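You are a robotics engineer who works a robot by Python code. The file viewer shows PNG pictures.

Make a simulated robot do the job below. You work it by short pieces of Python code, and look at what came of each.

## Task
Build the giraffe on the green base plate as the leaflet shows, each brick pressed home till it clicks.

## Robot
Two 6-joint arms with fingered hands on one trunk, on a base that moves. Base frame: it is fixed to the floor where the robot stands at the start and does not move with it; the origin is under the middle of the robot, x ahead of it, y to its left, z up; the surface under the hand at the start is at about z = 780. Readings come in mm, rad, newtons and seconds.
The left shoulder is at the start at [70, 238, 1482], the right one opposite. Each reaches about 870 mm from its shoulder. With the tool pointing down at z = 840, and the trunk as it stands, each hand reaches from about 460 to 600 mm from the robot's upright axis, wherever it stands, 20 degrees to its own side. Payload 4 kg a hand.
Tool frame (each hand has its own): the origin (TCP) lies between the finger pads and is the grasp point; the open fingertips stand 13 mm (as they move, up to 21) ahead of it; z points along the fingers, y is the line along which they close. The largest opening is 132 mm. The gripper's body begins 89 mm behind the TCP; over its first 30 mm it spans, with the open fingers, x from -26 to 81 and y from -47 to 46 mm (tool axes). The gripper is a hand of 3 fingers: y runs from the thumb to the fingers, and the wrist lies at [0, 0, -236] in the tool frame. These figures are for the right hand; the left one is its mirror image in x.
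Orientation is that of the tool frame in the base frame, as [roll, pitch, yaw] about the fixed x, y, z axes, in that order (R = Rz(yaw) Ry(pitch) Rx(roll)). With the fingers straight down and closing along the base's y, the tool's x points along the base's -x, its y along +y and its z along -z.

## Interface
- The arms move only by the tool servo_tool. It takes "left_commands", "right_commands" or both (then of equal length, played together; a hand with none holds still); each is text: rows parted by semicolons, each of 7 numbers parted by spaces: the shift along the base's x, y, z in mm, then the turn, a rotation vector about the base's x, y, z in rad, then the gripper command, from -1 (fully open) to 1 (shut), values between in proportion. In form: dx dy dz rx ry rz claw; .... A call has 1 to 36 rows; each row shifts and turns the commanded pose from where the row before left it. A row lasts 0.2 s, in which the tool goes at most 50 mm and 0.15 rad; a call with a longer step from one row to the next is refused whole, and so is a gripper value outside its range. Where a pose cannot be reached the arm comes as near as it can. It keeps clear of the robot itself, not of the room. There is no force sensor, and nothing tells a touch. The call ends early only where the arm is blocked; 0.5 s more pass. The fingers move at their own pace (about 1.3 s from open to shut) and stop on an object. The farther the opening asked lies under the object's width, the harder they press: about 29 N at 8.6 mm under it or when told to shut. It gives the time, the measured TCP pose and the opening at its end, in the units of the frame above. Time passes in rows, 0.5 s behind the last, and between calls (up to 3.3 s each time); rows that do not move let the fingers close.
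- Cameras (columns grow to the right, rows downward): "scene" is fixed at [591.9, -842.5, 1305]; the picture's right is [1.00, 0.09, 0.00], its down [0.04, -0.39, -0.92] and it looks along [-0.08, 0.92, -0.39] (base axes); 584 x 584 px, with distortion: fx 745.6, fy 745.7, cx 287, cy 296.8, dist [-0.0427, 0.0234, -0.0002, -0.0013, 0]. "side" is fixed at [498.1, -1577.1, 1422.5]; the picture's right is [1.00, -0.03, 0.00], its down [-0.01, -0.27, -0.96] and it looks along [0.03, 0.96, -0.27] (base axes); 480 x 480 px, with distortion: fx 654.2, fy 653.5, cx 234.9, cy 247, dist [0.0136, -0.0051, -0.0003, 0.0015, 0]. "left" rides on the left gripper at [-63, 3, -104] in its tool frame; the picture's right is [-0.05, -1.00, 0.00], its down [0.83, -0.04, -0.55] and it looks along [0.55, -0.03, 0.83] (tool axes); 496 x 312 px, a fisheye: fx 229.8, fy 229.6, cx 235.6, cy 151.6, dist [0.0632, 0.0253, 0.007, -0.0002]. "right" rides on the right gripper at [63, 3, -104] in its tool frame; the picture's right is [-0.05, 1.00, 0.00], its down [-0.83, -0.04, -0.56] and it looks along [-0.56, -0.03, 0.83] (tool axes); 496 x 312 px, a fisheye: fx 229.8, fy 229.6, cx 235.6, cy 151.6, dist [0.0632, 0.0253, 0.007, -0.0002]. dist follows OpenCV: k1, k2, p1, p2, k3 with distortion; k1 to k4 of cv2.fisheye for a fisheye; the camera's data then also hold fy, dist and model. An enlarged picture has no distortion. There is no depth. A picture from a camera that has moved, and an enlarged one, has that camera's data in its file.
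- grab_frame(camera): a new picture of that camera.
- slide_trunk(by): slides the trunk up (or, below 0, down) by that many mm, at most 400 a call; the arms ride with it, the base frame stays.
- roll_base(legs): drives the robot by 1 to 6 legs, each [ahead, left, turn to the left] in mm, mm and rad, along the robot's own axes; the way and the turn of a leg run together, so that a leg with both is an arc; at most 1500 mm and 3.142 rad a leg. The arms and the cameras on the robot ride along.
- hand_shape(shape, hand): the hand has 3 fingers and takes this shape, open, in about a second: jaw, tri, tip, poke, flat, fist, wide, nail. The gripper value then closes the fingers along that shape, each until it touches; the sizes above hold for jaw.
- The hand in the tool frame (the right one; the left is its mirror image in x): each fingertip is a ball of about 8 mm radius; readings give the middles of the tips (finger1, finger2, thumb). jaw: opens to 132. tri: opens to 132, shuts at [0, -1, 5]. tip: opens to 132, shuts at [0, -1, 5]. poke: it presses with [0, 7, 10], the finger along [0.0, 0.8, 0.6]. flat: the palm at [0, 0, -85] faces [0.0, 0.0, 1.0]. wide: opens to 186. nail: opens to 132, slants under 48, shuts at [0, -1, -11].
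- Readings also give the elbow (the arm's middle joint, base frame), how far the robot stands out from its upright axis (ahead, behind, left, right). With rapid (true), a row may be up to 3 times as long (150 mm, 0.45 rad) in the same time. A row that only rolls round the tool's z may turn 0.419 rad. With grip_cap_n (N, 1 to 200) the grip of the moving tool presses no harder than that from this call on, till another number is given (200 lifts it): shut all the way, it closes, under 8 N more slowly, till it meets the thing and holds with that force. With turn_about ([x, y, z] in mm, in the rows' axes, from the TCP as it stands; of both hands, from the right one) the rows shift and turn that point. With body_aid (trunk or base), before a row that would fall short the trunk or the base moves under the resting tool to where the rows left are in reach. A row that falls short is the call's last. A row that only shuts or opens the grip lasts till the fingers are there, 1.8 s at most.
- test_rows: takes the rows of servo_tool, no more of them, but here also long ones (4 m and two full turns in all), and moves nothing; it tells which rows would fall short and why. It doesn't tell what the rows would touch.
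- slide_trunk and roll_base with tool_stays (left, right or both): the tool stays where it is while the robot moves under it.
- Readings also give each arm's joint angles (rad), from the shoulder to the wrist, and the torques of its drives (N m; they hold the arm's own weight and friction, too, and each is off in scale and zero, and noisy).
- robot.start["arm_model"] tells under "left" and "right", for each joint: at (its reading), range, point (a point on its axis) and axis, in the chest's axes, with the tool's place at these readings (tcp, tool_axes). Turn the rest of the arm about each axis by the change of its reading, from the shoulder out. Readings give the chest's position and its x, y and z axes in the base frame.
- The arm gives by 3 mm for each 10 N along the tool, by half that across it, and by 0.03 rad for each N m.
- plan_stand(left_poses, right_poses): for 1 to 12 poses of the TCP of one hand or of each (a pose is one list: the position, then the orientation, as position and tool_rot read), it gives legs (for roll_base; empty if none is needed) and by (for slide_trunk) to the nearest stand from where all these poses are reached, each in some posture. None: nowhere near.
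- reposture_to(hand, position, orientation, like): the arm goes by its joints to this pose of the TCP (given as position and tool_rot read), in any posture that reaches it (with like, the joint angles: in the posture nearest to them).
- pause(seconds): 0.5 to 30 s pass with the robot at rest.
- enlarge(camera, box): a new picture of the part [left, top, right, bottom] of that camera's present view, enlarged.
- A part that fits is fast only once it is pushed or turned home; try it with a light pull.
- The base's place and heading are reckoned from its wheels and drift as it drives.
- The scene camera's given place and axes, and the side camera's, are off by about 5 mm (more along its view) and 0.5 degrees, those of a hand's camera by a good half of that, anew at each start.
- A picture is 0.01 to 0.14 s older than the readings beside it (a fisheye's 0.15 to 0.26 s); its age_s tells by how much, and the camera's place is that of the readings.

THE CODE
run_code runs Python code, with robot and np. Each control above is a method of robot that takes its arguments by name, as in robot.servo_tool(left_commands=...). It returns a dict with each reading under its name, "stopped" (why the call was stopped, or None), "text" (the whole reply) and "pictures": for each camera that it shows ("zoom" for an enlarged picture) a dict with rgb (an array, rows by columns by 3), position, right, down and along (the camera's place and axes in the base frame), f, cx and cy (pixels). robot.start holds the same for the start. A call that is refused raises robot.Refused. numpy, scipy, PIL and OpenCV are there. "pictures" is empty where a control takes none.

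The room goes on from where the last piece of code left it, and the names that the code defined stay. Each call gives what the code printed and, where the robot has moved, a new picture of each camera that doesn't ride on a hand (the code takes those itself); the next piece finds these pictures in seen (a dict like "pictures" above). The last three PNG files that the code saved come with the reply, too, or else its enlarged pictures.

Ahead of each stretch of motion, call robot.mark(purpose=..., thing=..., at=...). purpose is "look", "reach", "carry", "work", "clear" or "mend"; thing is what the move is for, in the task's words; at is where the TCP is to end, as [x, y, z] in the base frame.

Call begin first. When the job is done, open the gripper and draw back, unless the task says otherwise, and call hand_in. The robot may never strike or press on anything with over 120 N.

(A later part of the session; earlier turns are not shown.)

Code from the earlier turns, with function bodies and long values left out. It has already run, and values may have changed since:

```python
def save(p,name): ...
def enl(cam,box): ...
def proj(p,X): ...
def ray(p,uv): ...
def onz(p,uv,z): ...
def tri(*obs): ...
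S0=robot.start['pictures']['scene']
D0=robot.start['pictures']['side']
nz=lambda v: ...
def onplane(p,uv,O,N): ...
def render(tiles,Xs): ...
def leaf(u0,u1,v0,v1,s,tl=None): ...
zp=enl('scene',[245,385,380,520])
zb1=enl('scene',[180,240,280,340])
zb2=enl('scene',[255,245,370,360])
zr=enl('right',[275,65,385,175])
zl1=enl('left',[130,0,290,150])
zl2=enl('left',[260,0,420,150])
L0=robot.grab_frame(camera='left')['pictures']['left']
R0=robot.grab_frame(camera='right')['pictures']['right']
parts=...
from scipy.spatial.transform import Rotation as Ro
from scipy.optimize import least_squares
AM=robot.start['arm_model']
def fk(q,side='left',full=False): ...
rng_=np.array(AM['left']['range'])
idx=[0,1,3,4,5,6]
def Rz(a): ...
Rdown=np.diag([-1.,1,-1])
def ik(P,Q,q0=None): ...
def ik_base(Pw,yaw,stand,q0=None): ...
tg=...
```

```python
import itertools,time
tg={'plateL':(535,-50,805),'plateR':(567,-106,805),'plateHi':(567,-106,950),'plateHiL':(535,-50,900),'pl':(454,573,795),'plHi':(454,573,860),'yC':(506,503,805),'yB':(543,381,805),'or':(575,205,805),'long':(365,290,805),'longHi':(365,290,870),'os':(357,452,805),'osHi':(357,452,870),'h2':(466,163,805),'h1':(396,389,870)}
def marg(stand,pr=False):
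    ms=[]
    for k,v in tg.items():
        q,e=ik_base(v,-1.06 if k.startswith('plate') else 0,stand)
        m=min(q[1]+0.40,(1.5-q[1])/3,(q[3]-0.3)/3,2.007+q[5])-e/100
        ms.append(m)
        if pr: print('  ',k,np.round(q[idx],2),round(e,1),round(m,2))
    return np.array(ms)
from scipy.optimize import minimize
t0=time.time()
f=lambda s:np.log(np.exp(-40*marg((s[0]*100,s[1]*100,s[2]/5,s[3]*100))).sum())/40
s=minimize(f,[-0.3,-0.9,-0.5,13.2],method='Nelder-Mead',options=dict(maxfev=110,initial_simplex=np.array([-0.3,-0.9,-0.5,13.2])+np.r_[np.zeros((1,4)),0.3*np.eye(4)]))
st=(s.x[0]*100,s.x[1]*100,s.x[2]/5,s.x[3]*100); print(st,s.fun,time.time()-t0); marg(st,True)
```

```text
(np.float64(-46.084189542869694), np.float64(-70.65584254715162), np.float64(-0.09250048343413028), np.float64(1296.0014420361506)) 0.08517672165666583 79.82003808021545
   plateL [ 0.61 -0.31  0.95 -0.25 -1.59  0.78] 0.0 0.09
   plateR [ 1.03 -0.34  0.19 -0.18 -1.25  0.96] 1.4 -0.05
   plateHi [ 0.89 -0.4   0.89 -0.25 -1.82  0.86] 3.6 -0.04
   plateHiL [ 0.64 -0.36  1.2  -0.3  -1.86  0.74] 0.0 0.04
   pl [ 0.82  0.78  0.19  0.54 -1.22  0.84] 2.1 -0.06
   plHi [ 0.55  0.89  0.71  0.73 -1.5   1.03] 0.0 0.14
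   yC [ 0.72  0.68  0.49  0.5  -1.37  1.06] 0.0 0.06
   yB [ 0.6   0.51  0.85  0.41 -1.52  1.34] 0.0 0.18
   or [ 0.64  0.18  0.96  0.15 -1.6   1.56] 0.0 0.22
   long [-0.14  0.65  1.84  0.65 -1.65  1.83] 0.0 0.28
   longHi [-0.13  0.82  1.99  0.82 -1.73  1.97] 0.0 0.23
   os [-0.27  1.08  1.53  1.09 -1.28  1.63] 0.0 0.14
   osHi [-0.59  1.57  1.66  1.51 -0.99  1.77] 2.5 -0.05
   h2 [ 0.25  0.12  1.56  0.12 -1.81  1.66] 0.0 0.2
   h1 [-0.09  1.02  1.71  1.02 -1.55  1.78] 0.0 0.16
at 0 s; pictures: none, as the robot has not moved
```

```python
lib=r'''
import numpy as np, cv2
from scipy.spatial import ConvexHull
from scipy.ndimage import map_coordinates
G=dict(P=16.0,H=19.2,HP=6.4,HB=6.4,ro=4.7,ri=3.1,hs=4.5,gap=0.1,lip=4.0,rr=7.8)
def model(kind,G=G):
    P=G['P'];H=G['H'];g=G['gap']
    def box(a,b,h): return [(sx*a,sy*b,z) for sx in(-1,1) for sy in(-1,1) for z in(0,h)]
    def grid(n,m,h): return [((i-(n-1)/2)*P,(j-(m-1)/2)*P,h) for i in range(n) for j in range(m)]
    if kind=='b22': v=box(P-g,P-g,H); s=grid(2,2,H)
    elif kind=='b26': v=box(3*P-g,P-g,H); s=grid(6,2,H)
    elif kind=='p22': v=box(P-g,P-g,G['HP']); s=grid(2,2,G['HP'])
    elif kind=='base': v=box(4*P-g,3*P-g,G['HB']); s=grid(8,6,G['HB'])
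    elif kind in('s22','s23'):   # slope falls toward +x
        n=2 if kind=='s22' else 3; a=n*P/2-g
        pr=[(-a,0),(a,0),(a,G['lip']),(-n*P/2+P,H),(-a,H)]
        v=[(x,sy*(P-g),z) for x,z in pr for sy in(-1,1)]; s=[(-n*P/2+P/2,sy*P/2,H) for sy in(-1,1)]
    elif kind=='r11': return dict(kind=kind,v=None,studs=np.array([(0,0,H)]),cyl=[(0,0,0,H,G['rr']),(0,0,H,H+G['hs'],G['ro'])],G=dict(G))
    v=np.array(v,float); key=kind
    h=ConvexHull(v); eq=[]
    for e in h.equations:
        if not any(np.allclose(e,f,atol=1e-6) for f in eq): eq.append(e)
    eq=np.array(eq); on=np.abs(v@eq[:,:3].T+eq[:,3])<1e-5
    E=[(i,j) for i in range(len(v)) for j in range(i) if (on[i]&on[j]).sum()>=2]
    return dict(kind=kind,v=v,eq=eq,E=E,studs=np.array(s),cyl=[(x,y,z,z+G['hs'],G['ro']) for x,y,z in s],G=dict(G))
def hidden(m,X,C):
    D=C-X; L=np.linalg.norm(D,axis=1); D=D/L[:,None]; hid=np.zeros(len(X),bool); e=0.06
    if m['v'] is not None:
        a=D@m['eq'][:,:3].T; b=-(X@m['eq'][:,:3].T+m['eq'][:,3]+e)
        with np.errstate(all='ignore'): t=b/a
        t1=np.where(a>0,t,np.inf).min(1); t0=np.maximum(np.where(a<0,t,-np.inf).max(1),0)
        hid|=t0<t1
    for x,y,z0,z1,r in m['cyl']:
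        o=X[:,:2]-[x,y]; A=(D[:,:2]**2).sum(1)+1e-12; B=(o*D[:,:2]).sum(1); Cc=(o**2).sum(1)-(r-e)**2
        d=B*B-A*Cc; s=np.sqrt(np.maximum(d,0)); ta=(-B-s)/A; tb=(-B+s)/A
        u0=(z0+e-X[:,2])/D[:,2]; u1=(z1-e-X[:,2])/D[:,2]
        t0=np.maximum(np.maximum(ta,np.minimum(u0,u1)),0); t1=np.minimum(tb,np.maximum(u0,u1))
        hid|=(d>0)&(t0<t1)
    return hid
def samples(m,C,step=1.0,nring=20,bottom=True,sides=True):
    X=[];T=[];K=[];g=m['G']
    if m['v'] is not None:
        for i,j in m['E']:
            a,b=m['v'][i],m['v'][j]; L=np.linalg.norm(b-a); n=max(int(L/step),2)
            isb=(a[2]==0 and b[2]==0)
            if isb and not bottom: continue
            for s in (np.arange(n)+.5)/n:
                if min(s,1-s)*L<0.8: continue
                X.append(a+(b-a)*s);T.append((b-a)/L);K.append(1 if isb else 0)
    def ring(x,y,z,r,k,n=nring):
        for a in np.arange(n)*2*np.pi/n:
            X.append((x+r*np.cos(a),y+r*np.sin(a),z));T.append((-np.sin(a),np.cos(a),0));K.append(k)
    for x,y,z in m['studs']:
        ring(x,y,z+g['hs'],g['ro'],2); ring(x,y,z+g['hs'],g['ri'],3)
        if sides: ring(x,y,z,g['ro'],4)
    if m['v'] is None:
        ring(0,0,g['H'],g['rr'],0,40)
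        if bottom: ring(0,0,0,g['rr'],1,40)
        d=np.hypot(C[0],C[1]); a0=np.arctan2(C[1],C[0])
        if d>g['rr']+1:
            for sg in(-1,1):
                a=a0+sg*np.arccos(g['rr']/d)
                for z in np.arange(1,g['H']-.5,step): X.append((g['rr']*np.cos(a),g['rr']*np.sin(a),z));T.append((0,0,1));K.append(0)
    X=np.array(X,float);T=np.array(T,float);K=np.array(K)
    return X,T,K
def vis(m,R,t,p,occ=(),**kw):
    C=R.T@(p['position']-t); X,T,K=samples(m,C,**kw); ok=~hidden(m,X,C)
    W=X@R.T+t
    for m2,R2,t2 in occ: ok&=~hidden(m2,(W-t2)@R2,R2.T@(p['position']-t2))
    uv=proj(p,W); h,w=p['rgb'].shape[:2]; ok&=(uv[:,0]>4)&(uv[:,0]<w-5)&(uv[:,1]>4)&(uv[:,1]<h-5)
    if p.get('mask') is not None:
        ii=np.clip(np.round(uv).astype(int),0,[w-1,h-1]); ok&=~p['mask'][ii[:,1],ii[:,0]]
    return X[ok],T[ok],K[ok]
def grads(p,s):
    key=('g',s)
    if key not in p:
        im=np.sqrt(np.asarray(p['rgb'],np.float32)+8)*16; im=cv2.GaussianBlur(im,(0,0),s)
        p[key]=(cv2.Sobel(im,cv2.CV_32F,1,0,ksize=1)/2,cv2.Sobel(im,cv2.CV_32F,0,1,ksize=1)/2)
    return p[key]
def gsamp(p,uv,n,s):
    gx,gy=grads(p,s); sh=uv.shape[:-1]; u=uv.reshape(-1,uv.shape[-2],2).astype(np.float32)
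    a=cv2.remap(gx,u[...,0],u[...,1],cv2.INTER_LINEAR).reshape(sh+(3,)); b=cv2.remap(gy,u[...,0],u[...,1],cv2.INTER_LINEAR).reshape(sh+(3,))
    return np.linalg.norm(a*n[...,:1]+b*n[...,1:],axis=-1)
def uvn(p,X,T,R,t):
    W=X@R.T+t; uv=proj(p,W); d=proj(p,W+0.05*T@R.T)-uv; d/=np.linalg.norm(d,axis=1,keepdims=True)+1e-12
    return uv,np.stack([-d[:,1],d[:,0]],1)
def coarse(m,R,t,p,rad=8,yaws=(0,),step=0.5,occ=(),axes=None,**kw):
    best=(-1,)
    ax=np.eye(3)[:2] if axes is None else np.array(axes)
    o=np.arange(-rad,rad+1e-6,step); off=np.stack(np.meshgrid(o,o),-1).reshape(-1,2)@ax
    sc=p['f']/np.linalg.norm(t-p['position']); s=float(np.round(max(1.0,sc*step*0.5),1))
    for a in yaws:
        R2=Rz(a)@R; X,T,K=vis(m,R2,t,p,occ,step=2.0,nring=12,**kw); _,n=uvn(p,X,T,R2,t)
        uv=proj(p,(X@R2.T+t)[None]+off[:,None]); g=gsamp(p,uv,n[None],s); S=np.sqrt(np.minimum(g,20)).mean(1); i=S.argmax()
        if S[i]>best[0]: best=(S[i],R2,t+off[i])
    return best[1],best[2],best[0]
def find(p,X,T,R,t,L,s=1.0,thr=1.0):
    uv,n=uvn(p,X,T,R,t); o=np.arange(-L,L+.01,.25)
    g=gsamp(p,uv[:,None]+o[None,:,None]*n[:,None],n[:,None],s)
    pk=np.zeros_like(g,bool); pk[:,1:-1]=(g[:,1:-1]>=g[:,:-2])&(g[:,1:-1]>g[:,2:])
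    sc=np.where(pk,np.sqrt(g)*np.exp(-.5*(o/(L*.6))**2),0); i=sc.argmax(1); ar=np.arange(len(i))
    ok=(sc[ar,i]>0)&(g[ar,i]>thr); i=np.clip(i,3,len(o)-4)
    gm,g0,gp=g[ar,i-3],g[ar,i],g[ar,i+3]; den=gm-2*g0+gp; d=np.where(den<-1e-6,.5*(gm-gp)/np.minimum(den,-1e-6),0); d=np.clip(d,-1,1)*.75
    return uv+(o[i]+d)[:,None]*n,n,np.where(ok,np.sqrt(np.minimum(g0,8)/8),0)
def refine(m,R,t,ps,dof=(0,1,5),Ls=(1.0,0.6,0.4,0.4),occ=(),prior=None,**kw):
    if isinstance(ps,dict): ps=[ps]
    dof=list(dof); R0=R.copy(); t0=np.array(t,float); x=np.zeros(6)
    def pose(y):
        z=np.zeros(6); z[dof]=y; return Ro.from_rotvec(z[3:]/50).as_matrix()@R0,t0+z[:3]
    y=np.zeros(len(dof))
    for L in Ls:
        R,t=pose(y); obs=[]
        for p in ps:
            sc=p['f']/((t-p['position'])@p['along']); X,T,K=vis(m,R,t,p,occ,**kw)
            if len(X)==0: continue
            q,n,w=find(p,X,T,R,t,max(L*sc,2.0)); obs.append((p,X,q,n,w))
        def f(y):
            R,t=pose(y); r=np.concatenate([((proj(p,X@R.T+t)-q)*n).sum(1)*w for p,X,q,n,w in obs])
            return r if prior is None else np.r_[r,y*np.array(prior)]
        s=least_squares(f,y,loss='cauchy',f_scale=0.5); y=s.x
    R,t=pose(y); r=s.fun; w=np.concatenate([o[4] for o in obs]); r=r[:len(w)]
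    try: sd=np.sqrt(np.diag(np.linalg.inv(s.jac.T@s.jac)))*0.5
    except Exception: sd=None
    return R,t,dict(n=int((w>0).sum()),inl=round(float((np.abs(r[w>0])<0.7).mean()),2),med=round(float(np.median(np.abs(r[w>0]))),2),sd=None if sd is None else np.round(sd,2))
def draw(p,items,k=2,occ=True,**kw):
    im=cv2.resize(np.asarray(p['rgb']),None,fx=k,fy=k,interpolation=cv2.INTER_CUBIC)
    for i,(m,R,t) in enumerate(items):
        X,T,K=vis(m,R,t,p,[it for j,it in enumerate(items) if j!=i] if occ else (),**kw)
        for u in proj(p,X@R.T+t): cv2.circle(im,(int(round((u[0]+.5)*k-.5)),int(round((u[1]+.5)*k-.5))),1,(0,255,255),-1)
    return im
def yawof(R): return float(np.arctan2(R[1,0],R[0,0]))
def ypr(R): return np.round(np.degrees(Ro.from_matrix(R).as_euler('xyz')),2)
'''
open('lib.py','w').write(lib); exec(lib)
np.set_printoptions(precision=2,suppress=True,linewidth=160)
mb=model('base'); c0=np.mean([onz(zp,uv,790.5) for uv in [(73,189),(318,133),(233,404),(499,334)]],0); t=np.r_[c0[:2],790.5-10.9]; R=Rz(np.arctan2(-96.8,53.8))
t=zp['position']+(t-zp['position'])*1.012
R,t,s=coarse(mb,R,t,zp,rad=3,yaws=np.radians([-1,0,1])); R,t,i=refine(mb,R,t,zp,dof=range(6)); print(t,ypr(R),i)
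save(draw(zp,[(mb,R,t)]),'a.png'); Rb_s,tb_s=R,t
```

```text
[550.91 -77.5  773.35] [ -0.51  -0.07 -60.92] {'n': 3018, 'inl': 0.7, 'med': 0.44, 'sd': array([0.01, 0.17, 0.11, 0.01, 0.01, 0.01])}
at 0 s; pictures: a.png
```

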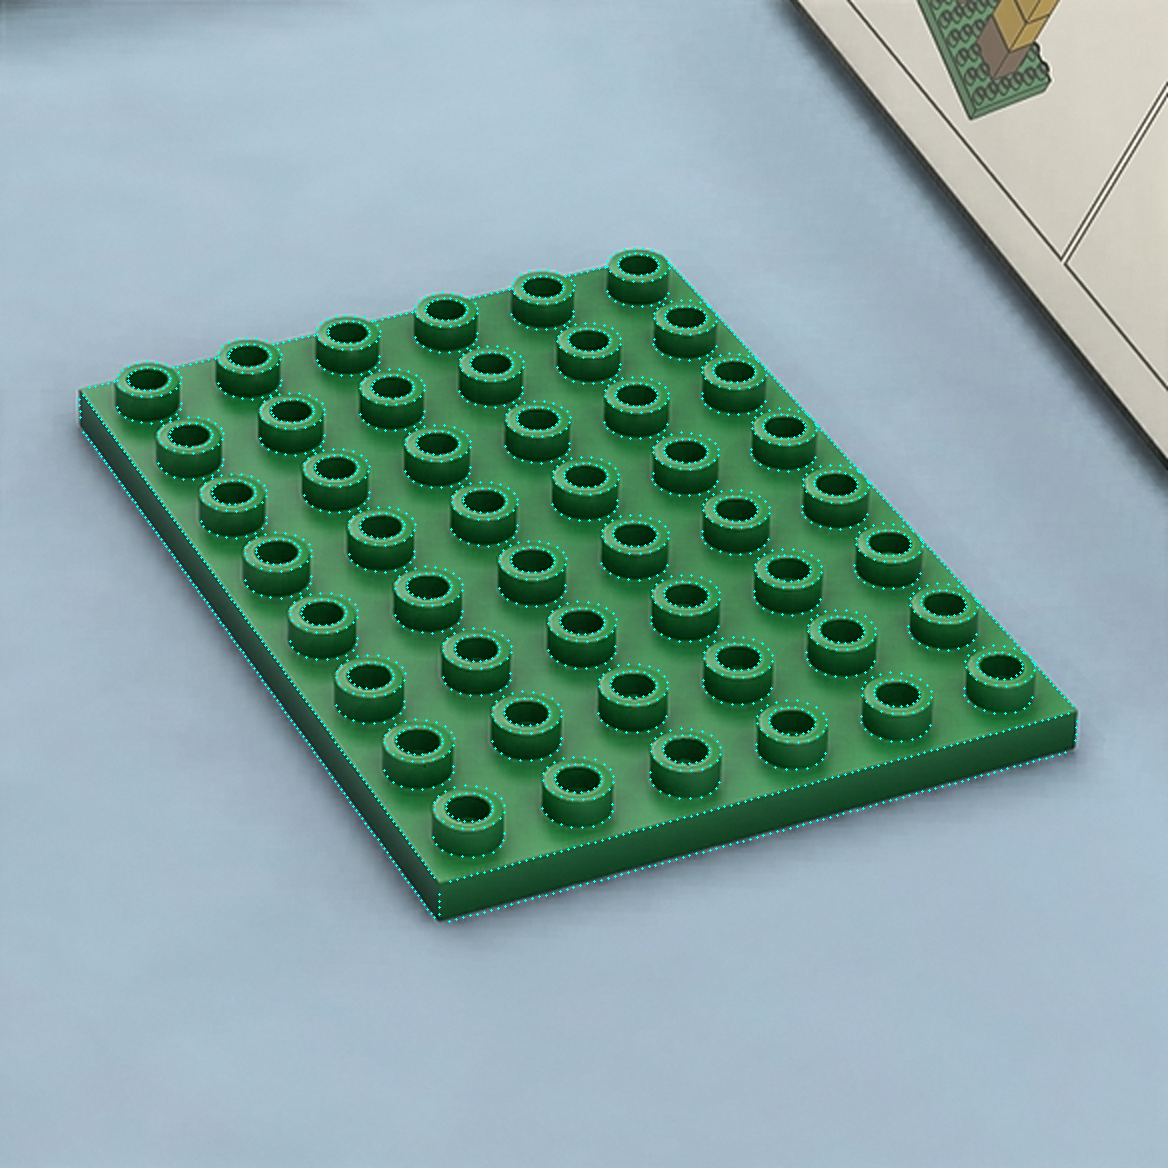

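```python
def fitG(kind,R,t,p,keys,dof=range(6),it=3):
    g=dict(G); dof=list(dof)
    for _ in range(it):
        m=model(kind,g); C=R.T@(p['position']-t); X,T,K=samples(m,C,step=1.013); ok=~hidden(m,X,C)
        dX=[]
        for k in keys:
            g2=dict(g); g2[k]+=1e-3; X2,_,_=samples(model(kind,g2),C,step=1.013); dX.append((X2-X)[ok]/1e-3)
        X=X[ok];T=T[ok]; sc=p['f']/((t-p['position'])@p['along']); q,n,w=find(p,X,T,R,t,max(2.5,0.5*sc))
        def f(y):
            z=np.zeros(6); z[dof]=y[:len(dof)]; XX=X+sum(d*a for d,a in zip(dX,y[len(dof):]))
            return ((proj(p,XX@(Ro.from_rotvec(z[3:]/50).as_matrix()@R).T+t+z[:3])-q)*n).sum(1)*w
        s=least_squares(f,np.zeros(len(dof)+len(keys)),loss='cauchy',f_scale=.5); z=np.zeros(6); z[dof]=s.x[:len(dof)]
        R=Ro.from_rotvec(z[3:]/50).as_matrix()@R; t=t+z[:3]
        for k,a in zip(keys,s.x[len(dof):]): g[k]+=a
    return R,t,{k:round(g[k],2) for k in keys},np.median(np.abs(s.fun))
R,t,g,e=fitG('base',Rb_s,tb_s,zp,['ro','ri','hs','HB','gap']); print(t,ypr(R),g,e)
R=Rz(yawof(R)); t2=np.r_[np.mean([onz(zr,uv,790) for uv in [(317,127),(64,265),(134,390),(370,278)]],0)[:2],779]
R,t2,s=coarse(mb,R,t2,zr,rad=3,yaws=np.radians([-1,0,1])); R,t2,i=refine(mb,R,t2,zr,dof=range(6),Ls=(1.5,1,1,.6,.4)); print(t2,ypr(R),i)
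R,t2,g,e=fitG('base',R,t2,zr,['ro','ri','hs','HB','gap']); print(t2,ypr(R),g,e)
save(draw(zr,[(mb,R,t2)]),'a.png')
```

```text
[551.05 -81.13 776.16] [ -0.55  -0.13 -60.95] {'ro': np.float64(4.62), 'ri': np.float64(2.89), 'hs': np.float64(4.19), 'HB': np.float64(6.19), 'gap': np.float64(0.31)} 0.1367664781481634
[544.83 -79.54 783.98] [ -0.15   0.39 -60.07] {'n': 2903, 'inl': 0.83, 'med': 0.33, 'sd': array([0.04, 0.04, 0.08, 0.03, 0.03, 0.02])}
[544.57 -79.77 785.  ] [ -0.09   0.32 -60.12] {'ro': np.float64(4.7), 'ri': np.float64(2.86), 'hs': np.float64(4.19), 'HB': np.float64(5.97), 'gap': np.float64(0.22)} 0.11949251263973247
at 0 s; pictures: a.png
```

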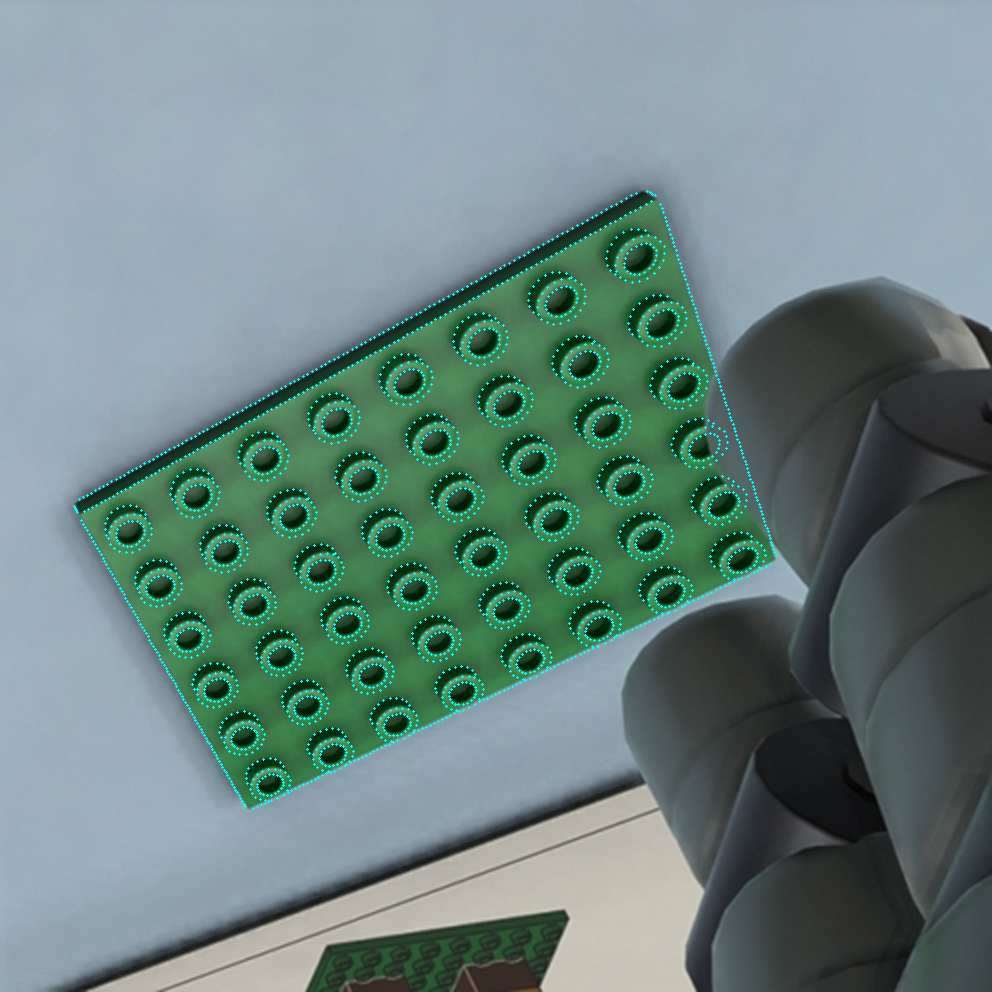

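```python
G.update(ro=4.68,ri=2.88,hs=4.2,HB=6.1,gap=0.25)
def look(cam,X,size,ref=None):
    """enlarged picture about the world point X, size mm wide"""
    p=ref or (S0 if cam=='scene' else D0 if cam=='side' else robot.grab_frame(camera=cam)['pictures'][cam])
    X=np.array(X,float); uv=proj(p,X); h,w=p['rgb'].shape[:2]
    s=max(size*p['f']/np.linalg.norm(X-p['position'])*(1.0 if cam in('scene','side') else 1.08),w/6 if cam in('scene','side') else 60); s=min(s,h)
    x0=np.clip(uv[0]-s/2,0,w-s); y0=np.clip(uv[1]-s/2,0,h-s)
    return enl(cam,[x0,y0,x0+s,y0+s])
init={'brA':('b22',(480,266)),'brB':('b22',(467,335)),'yA':('b22',(540,301)),'yB':('b22',(543,381)),'yC':('b22',(506,503)),'ys':('s22',(482,431)),'pl':('p22',(454,573)),'red':('b22',(378,518)),'os':('s23',(341,452)),'h1':('r11',(396,389)),'h2':('r11',(466,163)),'long':('b26',(368,300)),'or':('b22',(583,208))}
print(onz(zl2,(95,404),803),onz(zb2,(462,397),803))
PL={};ims=[]
for k,(kind,xy) in init.items():
    m=model(kind); t=np.r_[xy,780.]
    if k=='long': t[:2]=onz(zl2,(95,404),803)[:2]
    if k=='or': t[:2]=onz(zb2,(462,397),803)[:2]
    p=look('left',t+[0,0,12],120 if k=='long' else 70,L0)
    yaws=np.radians(np.arange(0,90,4)) if kind in('b22','p22') else [0] if kind=='r11' else np.radians(np.arange(0,180,3)) if kind=='b26' else np.radians(np.arange(150,215,3))
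    R,t,s=coarse(m,np.eye(3),t,p,rad=12,step=1,yaws=yaws)
    R,t,i=refine(m,R,t,p,dof=(0,1,2,5) if kind!='r11' else (0,1,2),Ls=(1.5,1,.7,.5,.4),prior=[0,0,.3,0] if kind!='r11' else [0,0,.3]); PL[k]=(kind,R,t,p); print(k,t,ypr(R)[2],i)
    ims.append(cv2.resize(draw(p,[(m,R,t)],k=1),(370,370)))
def sheet(ims,n=4):
    ims=list(ims)+[np.zeros_like(ims[0])]*((-len(ims))%n)
    return np.vstack([np.hstack(ims[i:i+n]) for i in range(0,len(ims),n)])
save(sheet(ims),'a.png')
```

```text
[353.69 319.83 803.  ] [589.12 238.24 803.  ]
brA [478.02 264.07 786.62] 48.49 {'n': 424, 'inl': 0.79, 'med': 0.29, 'sd': array([0.02, 0.1 , 0.19, 0.05])}
brB [463.97 336.   787.01] -0.1 {'n': 409, 'inl': 0.67, 'med': 0.42, 'sd': array([0.04, 0.07, 0.22, 0.05])}
yA [537.14 302.21 786.66] 46.14 {'n': 384, 'inl': 0.63, 'med': 0.5, 'sd': array([0.02, 0.09, 0.21, 0.06])}
yB [539.53 382.61 788.99] 10.64 {'n': 210, 'inl': 0.8, 'med': 0.3, 'sd': array([0.02, 0.07, 0.36, 0.05])}
yC [502.61 501.27 787.81] 77.27 {'n': 414, 'inl': 0.75, 'med': 0.42, 'sd': array([0.01, 0.04, 0.2 , 0.05])}
ys [479.18 427.39 786.67] -159.77 {'n': 310, 'inl': 0.61, 'med': 0.44, 'sd': array([0.02, 0.02, 0.26, 0.06])}
pl [451.78 570.21 787.16] 26.58 {'n': 355, 'inl': 0.74, 'med': 0.45, 'sd': array([0.05, 0.1 , 0.26, 0.06])}
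red [375.18 517.44 786.61] 23.59 {'n': 423, 'inl': 0.81, 'med': 0.4, 'sd': array([0.09, 0.05, 0.21, 0.05])}
os [338.09 450.91 787.06] -178.74 {'n': 328, 'inl': 0.79, 'med': 0.35, 'sd': array([0.13, 0.02, 0.29, 0.05])}
h1 [391.83 389.1  784.67] 0.0 {'n': 137, 'inl': 0.69, 'med': 0.42, 'sd': array([0.28, 0.12, 0.77])}
h2 [462.74 159.77 781.08] 0.0 {'n': 144, 'inl': 0.74, 'med': 0.35, 'sd': array([0.1 , 0.55, 0.69])}
long [350.67 323.37 786.84] 143.56 {'n': 1002, 'inl': 0.93, 'med': 0.22, 'sd': array([0.04, 0.03, 0.08, 0.02])}
or [583.74 243.46 793.13] 67.5 {'n': 63, 'inl': 0.94, 'med': 0.09, 'sd': array([0.21, 0.88, 1.48, 0.14])}
at 0 s; pictures: a.png
```

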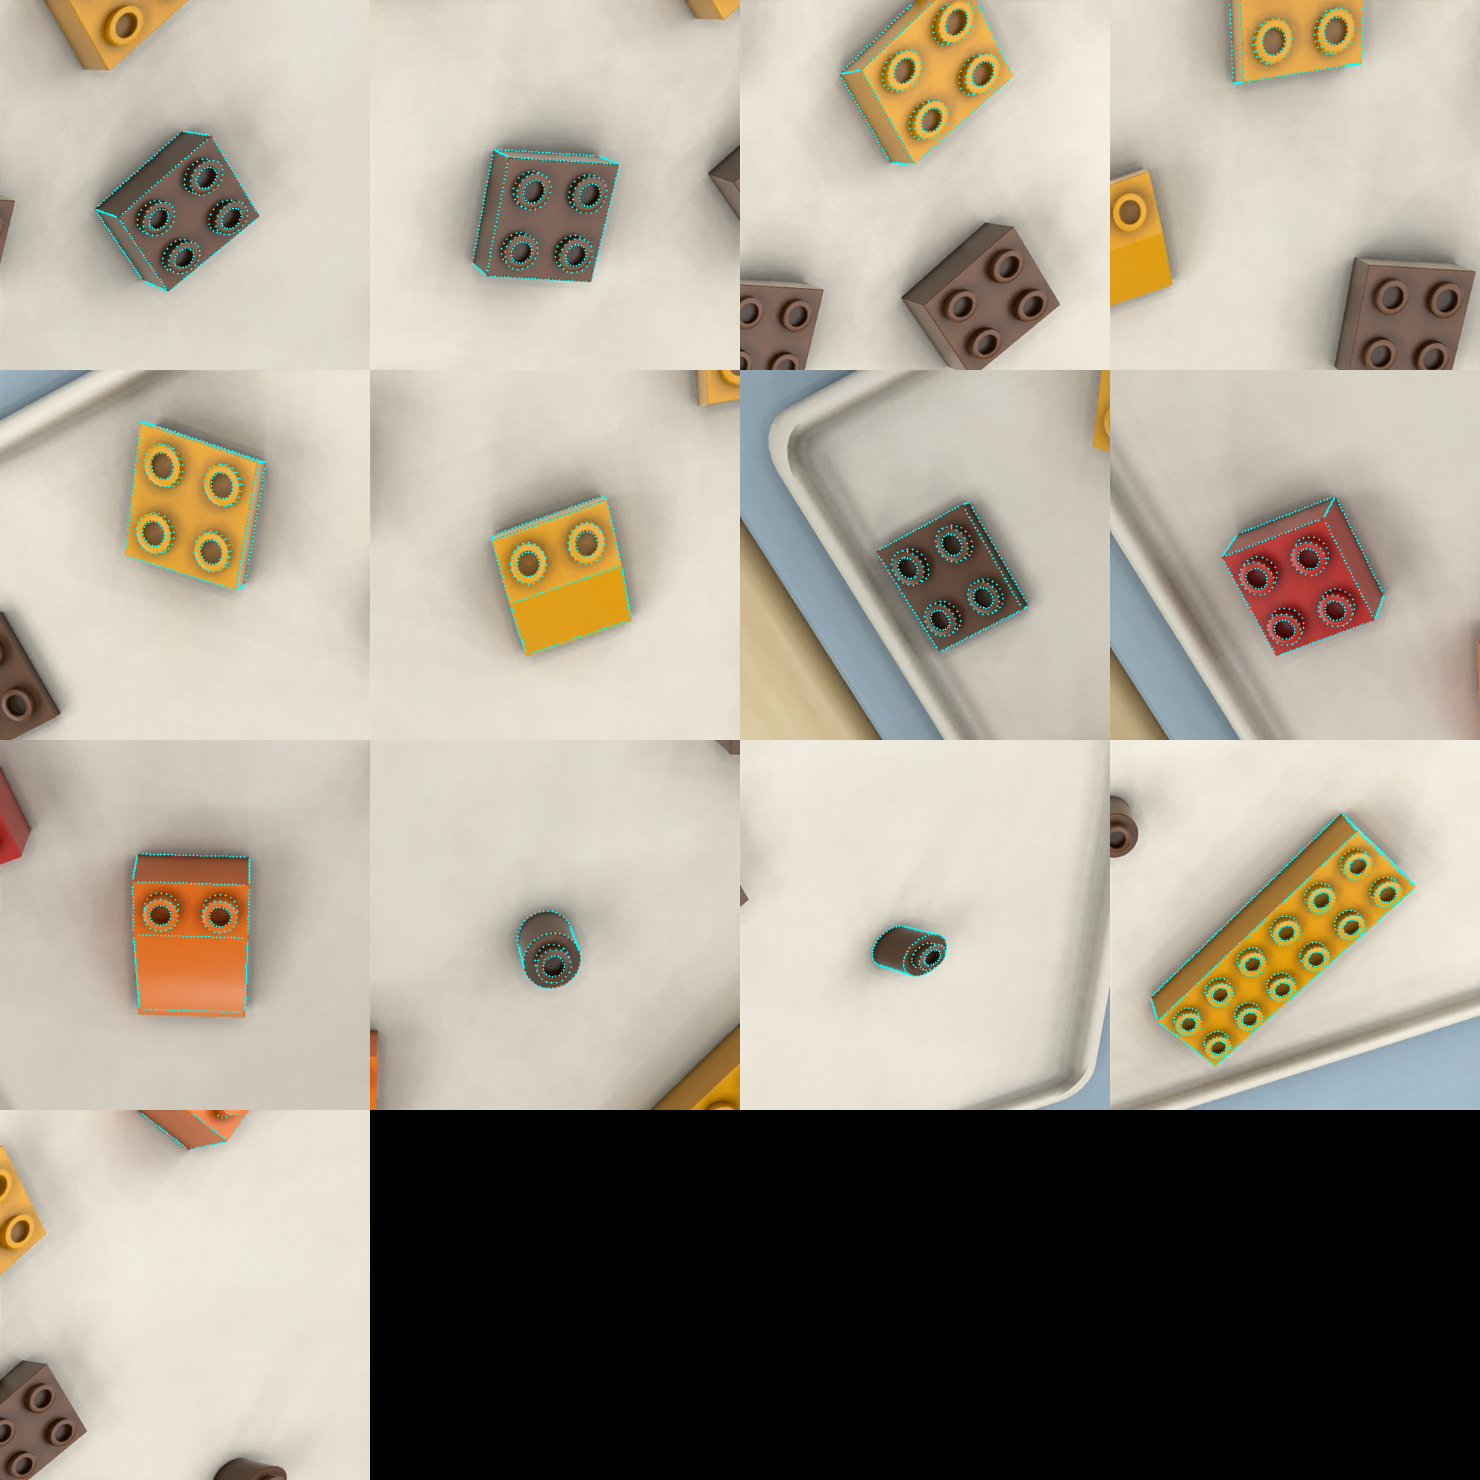

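```python
PS={};ims=[]
for k,(kind,R,t,_) in PL.items():
    m=model(kind); p=look('scene',t+[0,0,12],130)
    t=t.copy(); t+=[1,0,-6]
    R,t,s=coarse(m,R,t,p,rad=9,step=.75,yaws=np.radians([-2,0,2]) if k!='or' else np.radians(np.arange(-8,9,2)),axes=[p['right'],p['down']])
    dof=(0,1,2,5) if kind!='r11' else (0,1,2)
    R,t,i=refine(m,R,t,p,dof=dof,Ls=(1.5,1,.7,.5,.5),prior=[0,.5,0,0][:len(dof)])
    keys={'b22':['H','gap'],'b26':['H','gap'],'p22':['HP','gap'],'s22':['H','lip','gap'],'s23':['H','lip','gap'],'r11':['H','rr']}[kind]
    R2,t2,g,e=fitG(kind,R,t,p,keys,dof=(0,2,5) if kind!='r11' else (0,2))
    PS[k]=(kind,R,t,p); print(k,t,ypr(R)[2],i['inl'],g,round(e,2))
    im=draw(p,[(m,R,t)],k=2); c=(proj(p,t+[0,0,12])*2).astype(int); h=300 if k=='long' else 190
    ims.append(cv2.resize(im[max(c[1]-h,0):c[1]+h,max(c[0]-h,0):c[0]+h],(370,370)))
save(sheet(ims),'a.png')
```

```text
brA [482.18 276.14 776.14] 47.72 0.97 {'H': np.float64(19.1), 'gap': np.float64(0.21)} 0.2
brB [468.71 344.39 777.43] -0.59 0.78 {'H': np.float64(18.93), 'gap': np.float64(0.22)} 0.28
yA [541.69 315.2  774.91] 45.68 0.95 {'H': np.float64(19.13), 'gap': np.float64(0.21)} 0.21
yB [544.93 390.73 776.35] 10.56 0.82 {'H': np.float64(19.09), 'gap': np.float64(0.22)} 0.29
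yC [508.15 515.8  773.89] 76.74 0.89 {'H': np.float64(19.0), 'gap': np.float64(0.17)} 0.25
ys [484.29 440.29 774.94] -160.09 0.82 {'H': np.float64(19.09), 'lip': np.float64(4.26), 'gap': np.float64(0.18)} 0.24
pl [456.8  589.07 772.29] 26.22 0.83 {'HP': np.float64(6.08), 'gap': np.float64(0.1)} 0.3
red [380.4  528.84 776.02] 23.07 0.85 {'H': np.float64(19.07), 'gap': np.float64(0.21)} 0.25
os [342.   467.52 774.71] -179.2 0.8 {'H': np.float64(19.2), 'lip': np.float64(6.93), 'gap': np.float64(0.32)} 0.25
h1 [394.43 417.73 769.56] 2.0 0.78 {'H': np.float64(19.4), 'rr': np.float64(7.74)} 0.25
h2 [465.92 185.62 772.13] 2.0 0.83 {'H': np.float64(19.36), 'rr': np.float64(7.75)} 0.22
long [355.34 331.94 778.58] 143.07 0.88 {'H': np.float64(19.03), 'gap': np.float64(0.23)} 0.2
or [589.23 250.37 775.69] 66.97 0.91 {'H': np.float64(19.05), 'gap': np.float64(0.18)} 0.19
at 0 s; pictures: a.png
```

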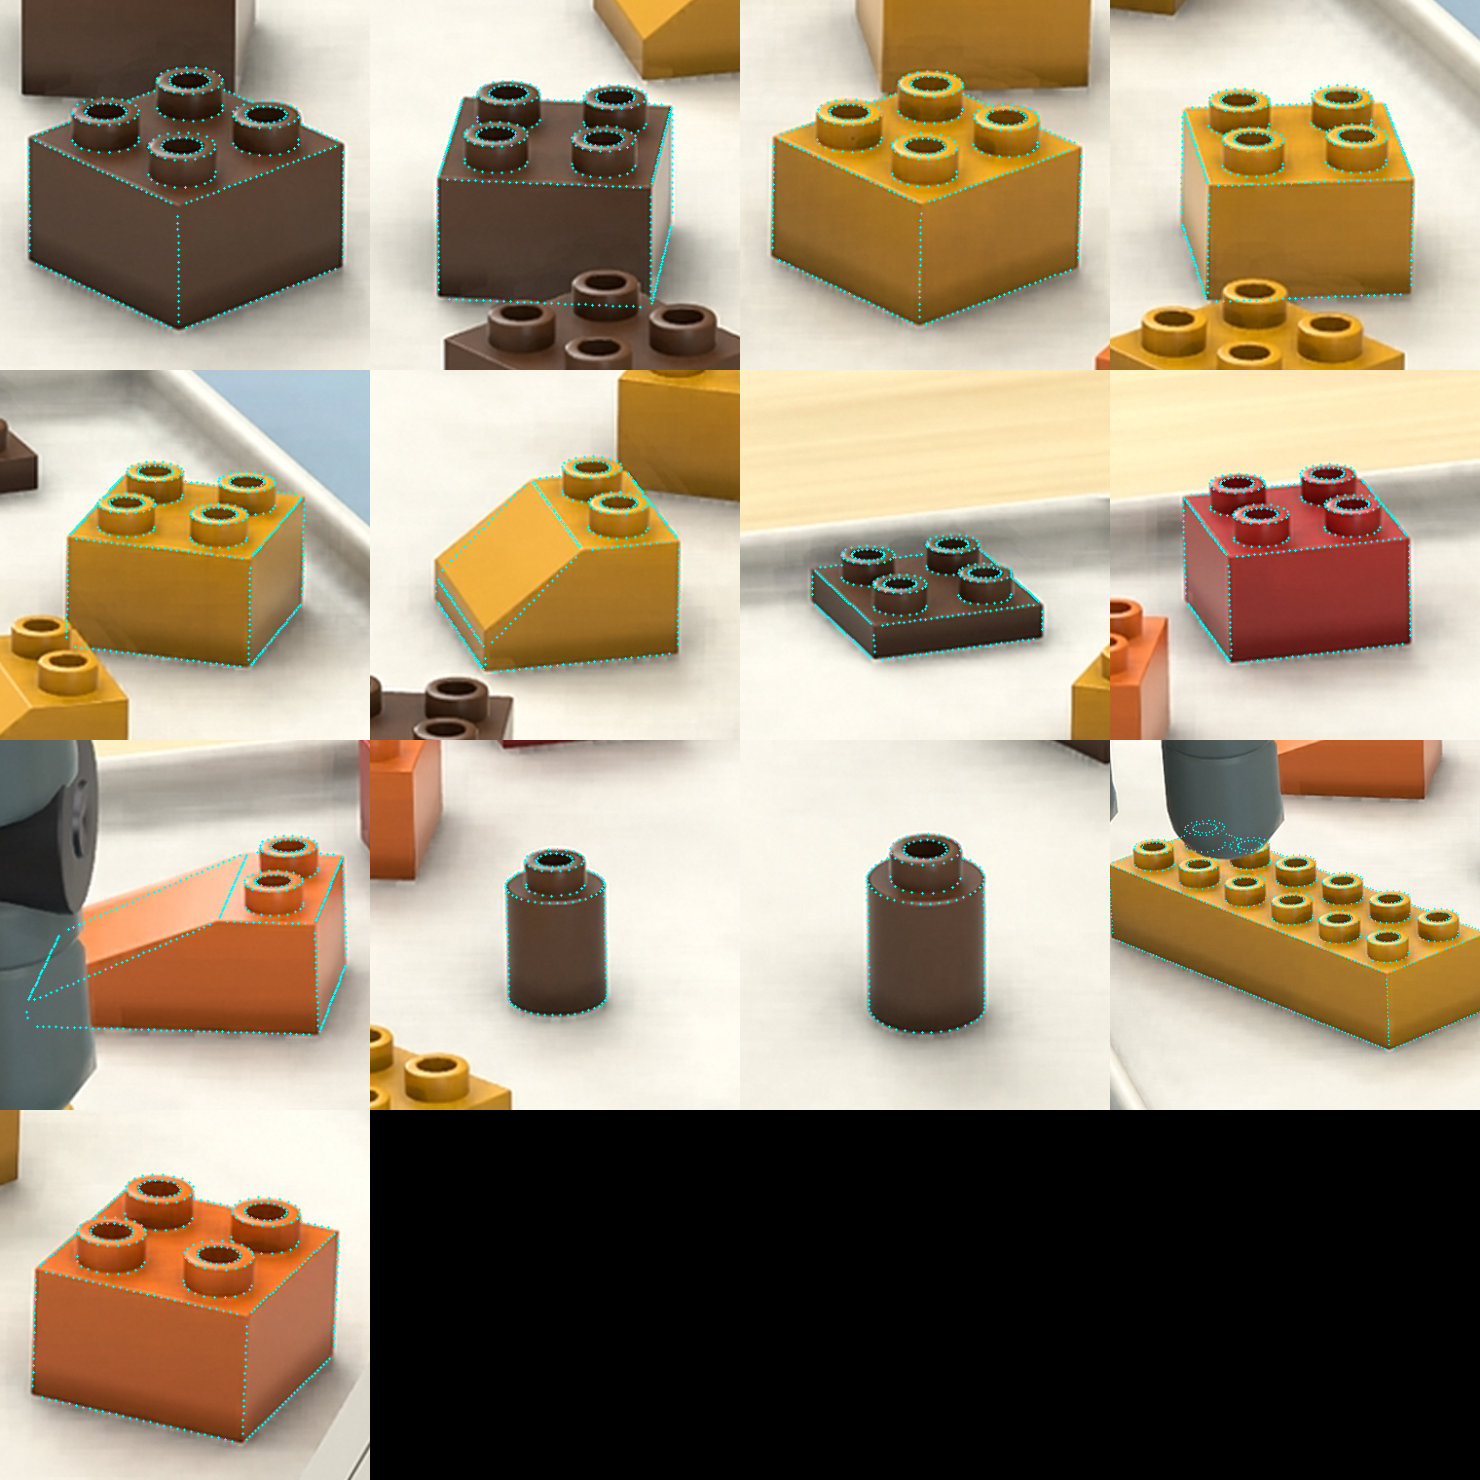

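```python
G.update(H=19.15,HP=6.2,lip=6.7,rr=7.72,gap=0.2)
tg={'plateL':(530,-52,800),'plateR':(562,-108,800),'plateHi':(562,-108,950),'plateHiL':(530,-52,900),'pl':(452,570,795),'plHi':(452,570,860),'yC':(503,501,805),'ys':(479,427,805),'long':(351,323,805),'longHi':(351,323,860),'os':(345,451,805),'osHi':(345,451,860),'h1':(392,389,860)}
for st in [(-25,-90,-0.19),(-20,-105,-0.15),(-30,-75,-0.22)]:
    print(st)
    for k,v in tg.items():
        o=[]
        for zc in (1240,1300,1340,1400):
            q,e=ik_base(v,-1.06 if k.startswith('plate') else 0,st+(zc,)); o.append('%5.2f %4.2f %5.2f e%-3d'%(q[1],q[3],q[5],e))
        print('  %-9s'%k,' | '.join(o))
```

```text
(-25, -90, -0.19)
  plateL    -0.24 1.42 -1.87 e0   | -0.21 1.27 -1.69 e0   | -0.20 1.13 -1.57 e0   | -0.17 0.86 -1.35 e0  
  plateR    -0.30 1.12 -1.75 e0   | -0.27 0.94 -1.57 e0   | -0.25 0.75 -1.42 e0   | -0.22 0.19 -1.05 e5  
  plateHi   -0.35 1.27 -2.01 e31  | -0.33 1.29 -1.99 e0   | -0.32 1.23 -1.89 e0   | -0.30 1.10 -1.72 e0  
  plateHiL  -0.30 1.56 -2.01 e31  | -0.25 1.49 -1.97 e0   | -0.24 1.42 -1.87 e0   | -0.21 1.27 -1.69 e0  
  pl         1.10 0.79 -1.39 e0   |  0.95 0.46 -1.27 e0   |  0.88 0.19 -1.12 e10  |  0.82 0.19 -0.98 e36 
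  plHi       1.28 0.97 -1.43 e0   |  1.11 0.81 -1.39 e0   |  1.01 0.64 -1.33 e0   |  0.89 0.19 -1.13 e8  
  yC         0.99 0.95 -1.50 e0   |  0.88 0.72 -1.38 e0   |  0.80 0.44 -1.24 e0   |  0.73 0.19 -1.03 e21 
  ys         1.08 1.36 -1.46 e0   |  0.92 1.21 -1.41 e0   |  0.83 1.08 -1.35 e0   |  0.71 0.79 -1.22 e0  
  long       1.57 1.96 -0.98 e29  |  1.33 1.90 -1.00 e0   |  1.02 1.79 -1.17 e0   |  0.78 1.60 -1.19 e0  
  longHi     1.57 2.00 -1.20 e54  |  1.57 1.96 -0.96 e26  |  1.57 1.93 -0.82 e3   |  1.00 1.78 -1.18 e0  
  os         1.57 1.48 -0.93 e55  |  1.57 1.51 -0.68 e17  |  1.29 1.48 -0.85 e0   |  0.97 1.27 -1.00 e0  
  osHi       1.57 1.45 -1.17 e82  |  1.57 1.48 -0.90 e52  |  1.57 1.51 -0.74 e27  |  1.25 1.46 -0.88 e0  
  h1         1.57 1.70 -1.17 e45  |  1.57 1.69 -0.94 e18  |  1.39 1.68 -0.98 e0   |  1.01 1.51 -1.18 e0  
(-20, -105, -0.15)
  plateL    -0.26 1.42 -1.86 e0   | -0.23 1.27 -1.69 e0   | -0.21 1.14 -1.57 e0   | -0.19 0.87 -1.35 e0  
  plateR    -0.32 1.13 -1.75 e0   | -0.29 0.95 -1.57 e0   | -0.27 0.77 -1.43 e0   | -0.24 0.19 -1.05 e4  
  plateHi   -0.38 1.28 -2.01 e31  | -0.36 1.30 -1.99 e0   | -0.34 1.24 -1.89 e0   | -0.32 1.10 -1.72 e0  
  plateHiL  -0.33 1.56 -2.01 e30  | -0.28 1.49 -1.97 e0   | -0.26 1.42 -1.86 e0   | -0.23 1.27 -1.69 e0  
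  pl         1.03 0.67 -1.42 e0   |  0.90 0.19 -1.20 e3   |  0.86 0.19 -1.11 e17  |  0.81 0.19 -0.98 e43 
  plHi       1.17 0.88 -1.52 e0   |  1.04 0.69 -1.43 e0   |  0.95 0.46 -1.33 e0   |  0.87 0.19 -1.12 e16 
  yC         0.93 0.86 -1.52 e0   |  0.83 0.60 -1.37 e0   |  0.76 0.19 -1.16 e3   |  0.71 0.19 -1.02 e28 
  ys         1.01 1.31 -1.52 e0   |  0.87 1.15 -1.44 e0   |  0.79 1.01 -1.37 e0   |  0.68 0.70 -1.21 e0  
  long       1.57 1.94 -0.98 e22  |  1.23 1.87 -1.10 e0   |  0.98 1.76 -1.21 e0   |  0.76 1.56 -1.21 e0  
  longHi     1.57 1.98 -1.19 e47  |  1.57 1.94 -0.96 e20  |  1.41 1.91 -0.97 e0   |  0.96 1.74 -1.22 e0  
  os         1.57 1.48 -0.94 e44  |  1.57 1.51 -0.70 e7   |  1.21 1.43 -0.96 e0   |  0.93 1.22 -1.05 e0  
  osHi       1.57 1.45 -1.17 e70  |  1.57 1.48 -0.91 e41  |  1.57 1.50 -0.76 e17  |  1.17 1.42 -0.98 e0  
  h1         1.57 1.69 -1.17 e35  |  1.57 1.69 -0.94 e9   |  1.25 1.64 -1.14 e0   |  0.96 1.47 -1.23 e0  
(-30, -75, -0.22)
  plateL    -0.23 1.40 -1.86 e0   | -0.21 1.25 -1.69 e0   | -0.19 1.12 -1.56 e0   | -0.17 0.84 -1.34 e0  
  plateR    -0.29 1.10 -1.74 e0   | -0.26 0.91 -1.56 e0   | -0.24 0.72 -1.41 e0   | -0.22 0.19 -1.05 e8  
  plateHi   -0.34 1.24 -2.01 e29  | -0.32 1.26 -1.98 e0   | -0.31 1.20 -1.88 e0   | -0.28 1.07 -1.72 e0  
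  plateHiL  -0.29 1.54 -2.01 e30  | -0.24 1.48 -1.97 e0   | -0.23 1.40 -1.86 e0   | -0.21 1.25 -1.69 e0  
  pl         1.16 0.88 -1.34 e0   |  0.99 0.62 -1.28 e0   |  0.89 0.19 -1.12 e3   |  0.83 0.19 -0.99 e29 
  plHi       1.40 1.04 -1.30 e0   |  1.17 0.90 -1.34 e0   |  1.06 0.75 -1.31 e0   |  0.90 0.19 -1.14 e1  
  yC         1.04 1.01 -1.47 e0   |  0.91 0.81 -1.38 e0   |  0.83 0.59 -1.27 e0   |  0.74 0.19 -1.03 e15 
  ys         1.13 1.40 -1.42 e0   |  0.95 1.25 -1.39 e0   |  0.85 1.12 -1.34 e0   |  0.72 0.85 -1.22 e0  
  long       1.57 1.99 -0.98 e32  |  1.39 1.93 -0.94 e0   |  1.03 1.82 -1.15 e0   |  0.78 1.62 -1.18 e0  
  longHi     1.57 2.03 -1.20 e57  |  1.57 1.98 -0.96 e29  |  1.57 1.95 -0.82 e6   |  1.01 1.80 -1.16 e0  
  os         1.57 1.50 -0.92 e62  |  1.57 1.53 -0.67 e23  |  1.36 1.52 -0.76 e0   |  0.99 1.31 -0.97 e0  
  osHi       1.57 1.47 -1.17 e90  |  1.57 1.50 -0.90 e59  |  1.57 1.52 -0.73 e33  |  1.31 1.51 -0.80 e0  
  h1         1.57 1.72 -1.18 e51  |  1.57 1.71 -0.94 e24  |  1.57 1.70 -0.79 e1   |  1.04 1.55 -1.15 e0
at 0 s; pictures: none, as the robot has not moved
```

```python
robot.mark(purpose='reach',thing='first brown 2x2 brick',at=[503,248,910])
r=robot.roll_base(legs=[[-7,-103,-0.178]]); print(r['stopped'],r['robot x, y, heading'],r['left_position'])
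r=robot.slide_trunk(by=-137); print(r['text'])
last=r
L1=robot.grab_frame(camera='left')['pictures']['left']; save(L1,'a.png')
R1=robot.grab_frame(camera='right')['pictures']['right']; save(R1,'b.png')
```

```text
None [-16.4, -104.3, -0.181] [502.5, 244.3, 1047.1]
time: 4.1
left_position: [502.9, 247.4, 910.6]
left_tool_rot: [-3.139, -0.002, 2.961]
left_opening: 131.8
left_shape: jaw
left_fingertips: [[-11.9, 73.9, 4.7], [11.4, 74.2, 4.7], [0.9, -74.8, 4.1]]
left_joint angles: [0.14, 0.679, 0.0, 1.674, 0.691, -1.791, 1.637]
left_joint torques: [7.5, 8.6, -0.48, 5.13, -0.12, 0.09, -0.07]
left_elbow: [192.4, 306.2, 1098.8]
right_position: [367.1, -412.8, 896.7]
right_tool_rot: [-3.138, -0.001, 2.962]
right_opening: 132.1
right_shape: jaw
right_fingertips: [[12.0, 73.0, 4.6], [-12.2, 74.2, 5.1], [0.8, -74.6, 3.4]]
right_joint angles: [0.099, 0.0, 0.0, 1.901, -0.002, -2.0, -1.571]
right_joint torques: [7.76, 1.22, -0.37, 5.22, 0.15, -0.01, 0.03]
right_elbow: [71.5, -360.0, 1025.9]
trunk travel left (down, up): [-790.0, 150.0]
robot x, y, heading: [-16.3, -103.8, -0.181]
stands out: [537.0, 263.0, 521.0, 323.0]
chest position: [-14.2, -102.2, 1344.6]
chest axes: [[0.9839, -0.1788, -0.0018], [0.1788, 0.9839, -0.0008], [0.0019, 0.0005, 1.0]]
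at 4 s; pictures: scene, side, a.png, b.png
```

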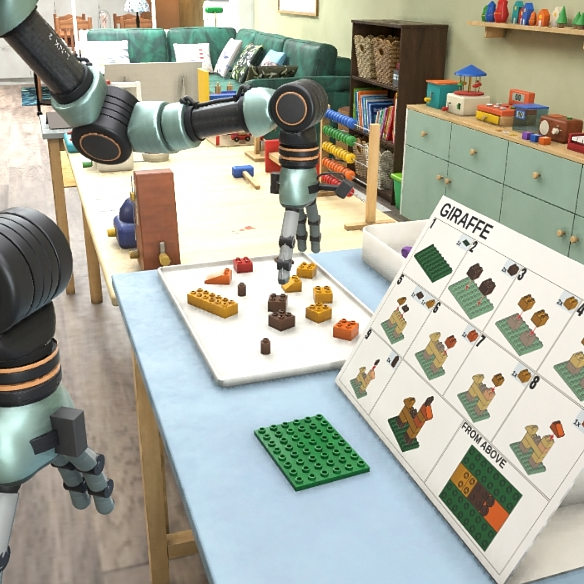

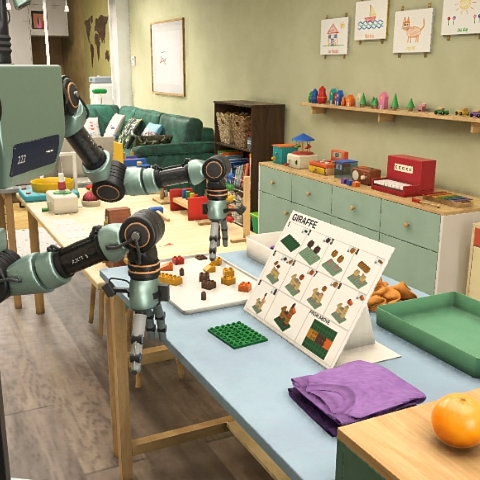

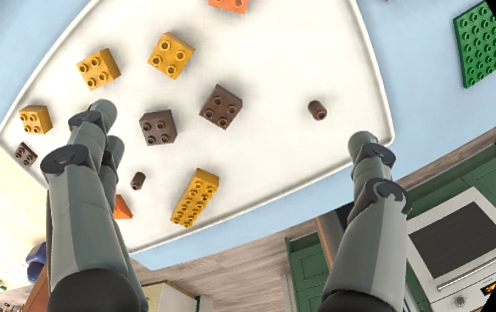

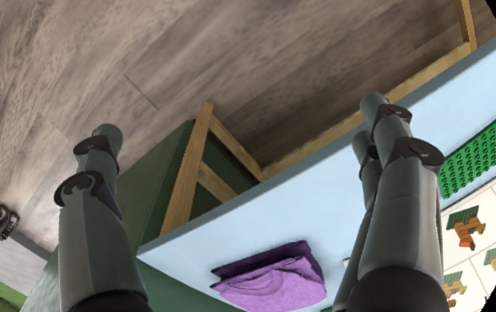

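```python
def meas(kind,R,t,cam='left',ref=None,size=None,rad=8,yaws=(-2,0,2),dof=(0,1,2,5),occ=(),prior=None,step=1.0,mask=None,**kw):
    m=model(kind); size=size or {'b26':125,'base':170,'s23':75,'r11':45}.get(kind,62)
    p=look(cam,t+R@[0,0,10],size,ref)
    if mask is not None: p['mask']=mask(p)
    if kind=='r11': yaws=(0,); dof=[d for d in dof if d!=5]
    if rad: R,t,s=coarse(m,R,t,p,rad=rad,step=step,yaws=np.radians(yaws),occ=occ,axes=None if cam=='left' else [p['right'],p['down']],**kw)
    R,t,i=refine(m,R,t,p,dof=dof,Ls=(1.5,1.0,.7,.5,.4,.4),occ=occ,prior=prior,**kw)
    return R,t,p,i
P1={};ims=[]
for k in ['brA','brB','yA','yB','yC','long','h2','h1','pl']:
    kind,R,t,_=PL[k]; t=t.copy(); t[2]=787
    R,t,p,i=meas(kind,R,t,ref=L1,rad=10); P1[k]=(kind,R,t,p); print(k,t,t-PL[k][2],ypr(R)[2],ypr(PL[k][1])[2],i)
    ims.append(cv2.resize(draw(p,[(model(kind),R,t)],k=1),(370,370)))
for k in ['brA','brB','yA','long']:
    kind,R,t,p=P1[k]; R2,t2,i=refine(model(kind),R,t,p,dof=range(6)); print(k,t2,ypr(R2),i)
    print(fitG(kind,R,t,p,['H','gap','ro','ri','hs'])[1:])
save(sheet(ims,3),'a.png')
```

```text
brA [478.88 266.24 787.62] [0.87 2.17 0.99] 48.3 48.49 {'n': 422, 'inl': 0.59, 'med': 0.55, 'sd': array([0.05, 0.02, 0.1 , 0.03])}
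brB [464.47 337.91 787.59] [0.51 1.92 0.58] -0.35 -0.1 {'n': 422, 'inl': 0.61, 'med': 0.48, 'sd': array([0.04, 0.04, 0.09, 0.04])}
yA [538.02 304.1  787.33] [0.89 1.9  0.66] 46.13 46.14 {'n': 403, 'inl': 0.71, 'med': 0.31, 'sd': array([0.02, 0.03, 0.08, 0.03])}
yB [540.55 384.4  786.82] [ 1.02  1.79 -2.17] 10.57 10.64 {'n': 380, 'inl': 0.72, 'med': 0.42, 'sd': array([0.02, 0.07, 0.11, 0.04])}
yC [503.27 504.83 786.24] [ 0.65  3.56 -1.57] 77.09 77.27 {'n': 410, 'inl': 0.89, 'med': 0.28, 'sd': array([0.04, 0.14, 0.11, 0.06])}
long [351.82 325.4  788.53] [1.15 2.03 1.69] 143.53 143.56 {'n': 1010, 'inl': 0.93, 'med': 0.27, 'sd': array([0.09, 0.04, 0.09, 0.01])}
h2 [463.44 166.09 786.39] [0.7  6.32 5.31] 0.0 0.0 {'n': 144, 'inl': 0.49, 'med': 0.71, 'sd': array([0.16, 0.11, 0.32])}
h1 [392.2  392.4  786.53] [0.37 3.31 1.86] 0.0 0.0 {'n': 139, 'inl': 0.77, 'med': 0.3, 'sd': array([0.22, 0.19, 0.27])}
pl [452.9  571.93 787.8 ] [1.12 1.72 0.64] 26.5 26.58 {'n': 362, 'inl': 0.88, 'med': 0.24, 'sd': array([0.09, 0.25, 0.17, 0.07])}
brA [478.85 266.3  787.73] [ 0.55 -0.01 48.25] {'n': 423, 'inl': 0.67, 'med': 0.28, 'sd': array([0.03, 0.02, 0.08, 0.05, 0.05, 0.03])}
(array([478.76, 266.31, 787.49]), {'H': np.float64(19.2), 'gap': np.float64(0.2), 'ro': np.float64(4.62), 'ri': np.float64(3.01), 'hs': np.float64(4.5)}, np.float64(0.21656235158651202))
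brB [464.55 337.97 787.65] [ 0.36 -0.24 -0.41] {'n': 419, 'inl': 0.68, 'med': 0.36, 'sd': array([0.04, 0.04, 0.08, 0.05, 0.06, 0.04])}
(array([465.06, 337.35, 788.64]), {'H': np.float64(19.41), 'gap': np.float64(0.37), 'ro': np.float64(4.7), 'ri': np.float64(3.02), 'hs': np.float64(3.98)}, np.float64(0.2169641813954968))
yA [537.99 304.16 787.34] [ 0.23 -0.07 46.14] {'n': 405, 'inl': 0.73, 'med': 0.23, 'sd': array([0.02, 0.03, 0.08, 0.05, 0.05, 0.03])}
(array([537.97, 304.21, 787.19]), {'H': np.float64(19.12), 'gap': np.float64(0.19), 'ro': np.float64(4.61), 'ri': np.float64(3.0), 'hs': np.float64(4.62)}, np.float64(0.14911955218591502))
long [350.72 325.93 787.56] [ -0.08  -0.43 143.42] {'n': 1007, 'inl': 0.96, 'med': 0.2, 'sd': array([0.1 , 0.05, 0.09, 0.04, 0.03, 0.02])}
(array([351.8 , 325.49, 788.65]), {'H': np.float64(18.96), 'gap': np.float64(0.29), 'ro': np.float64(4.62), 'ri': np.float64(2.91), 'hs': np.float64(4.27)}, np.float64(0.16670816158039847))
at 4 s; pictures: a.png
```

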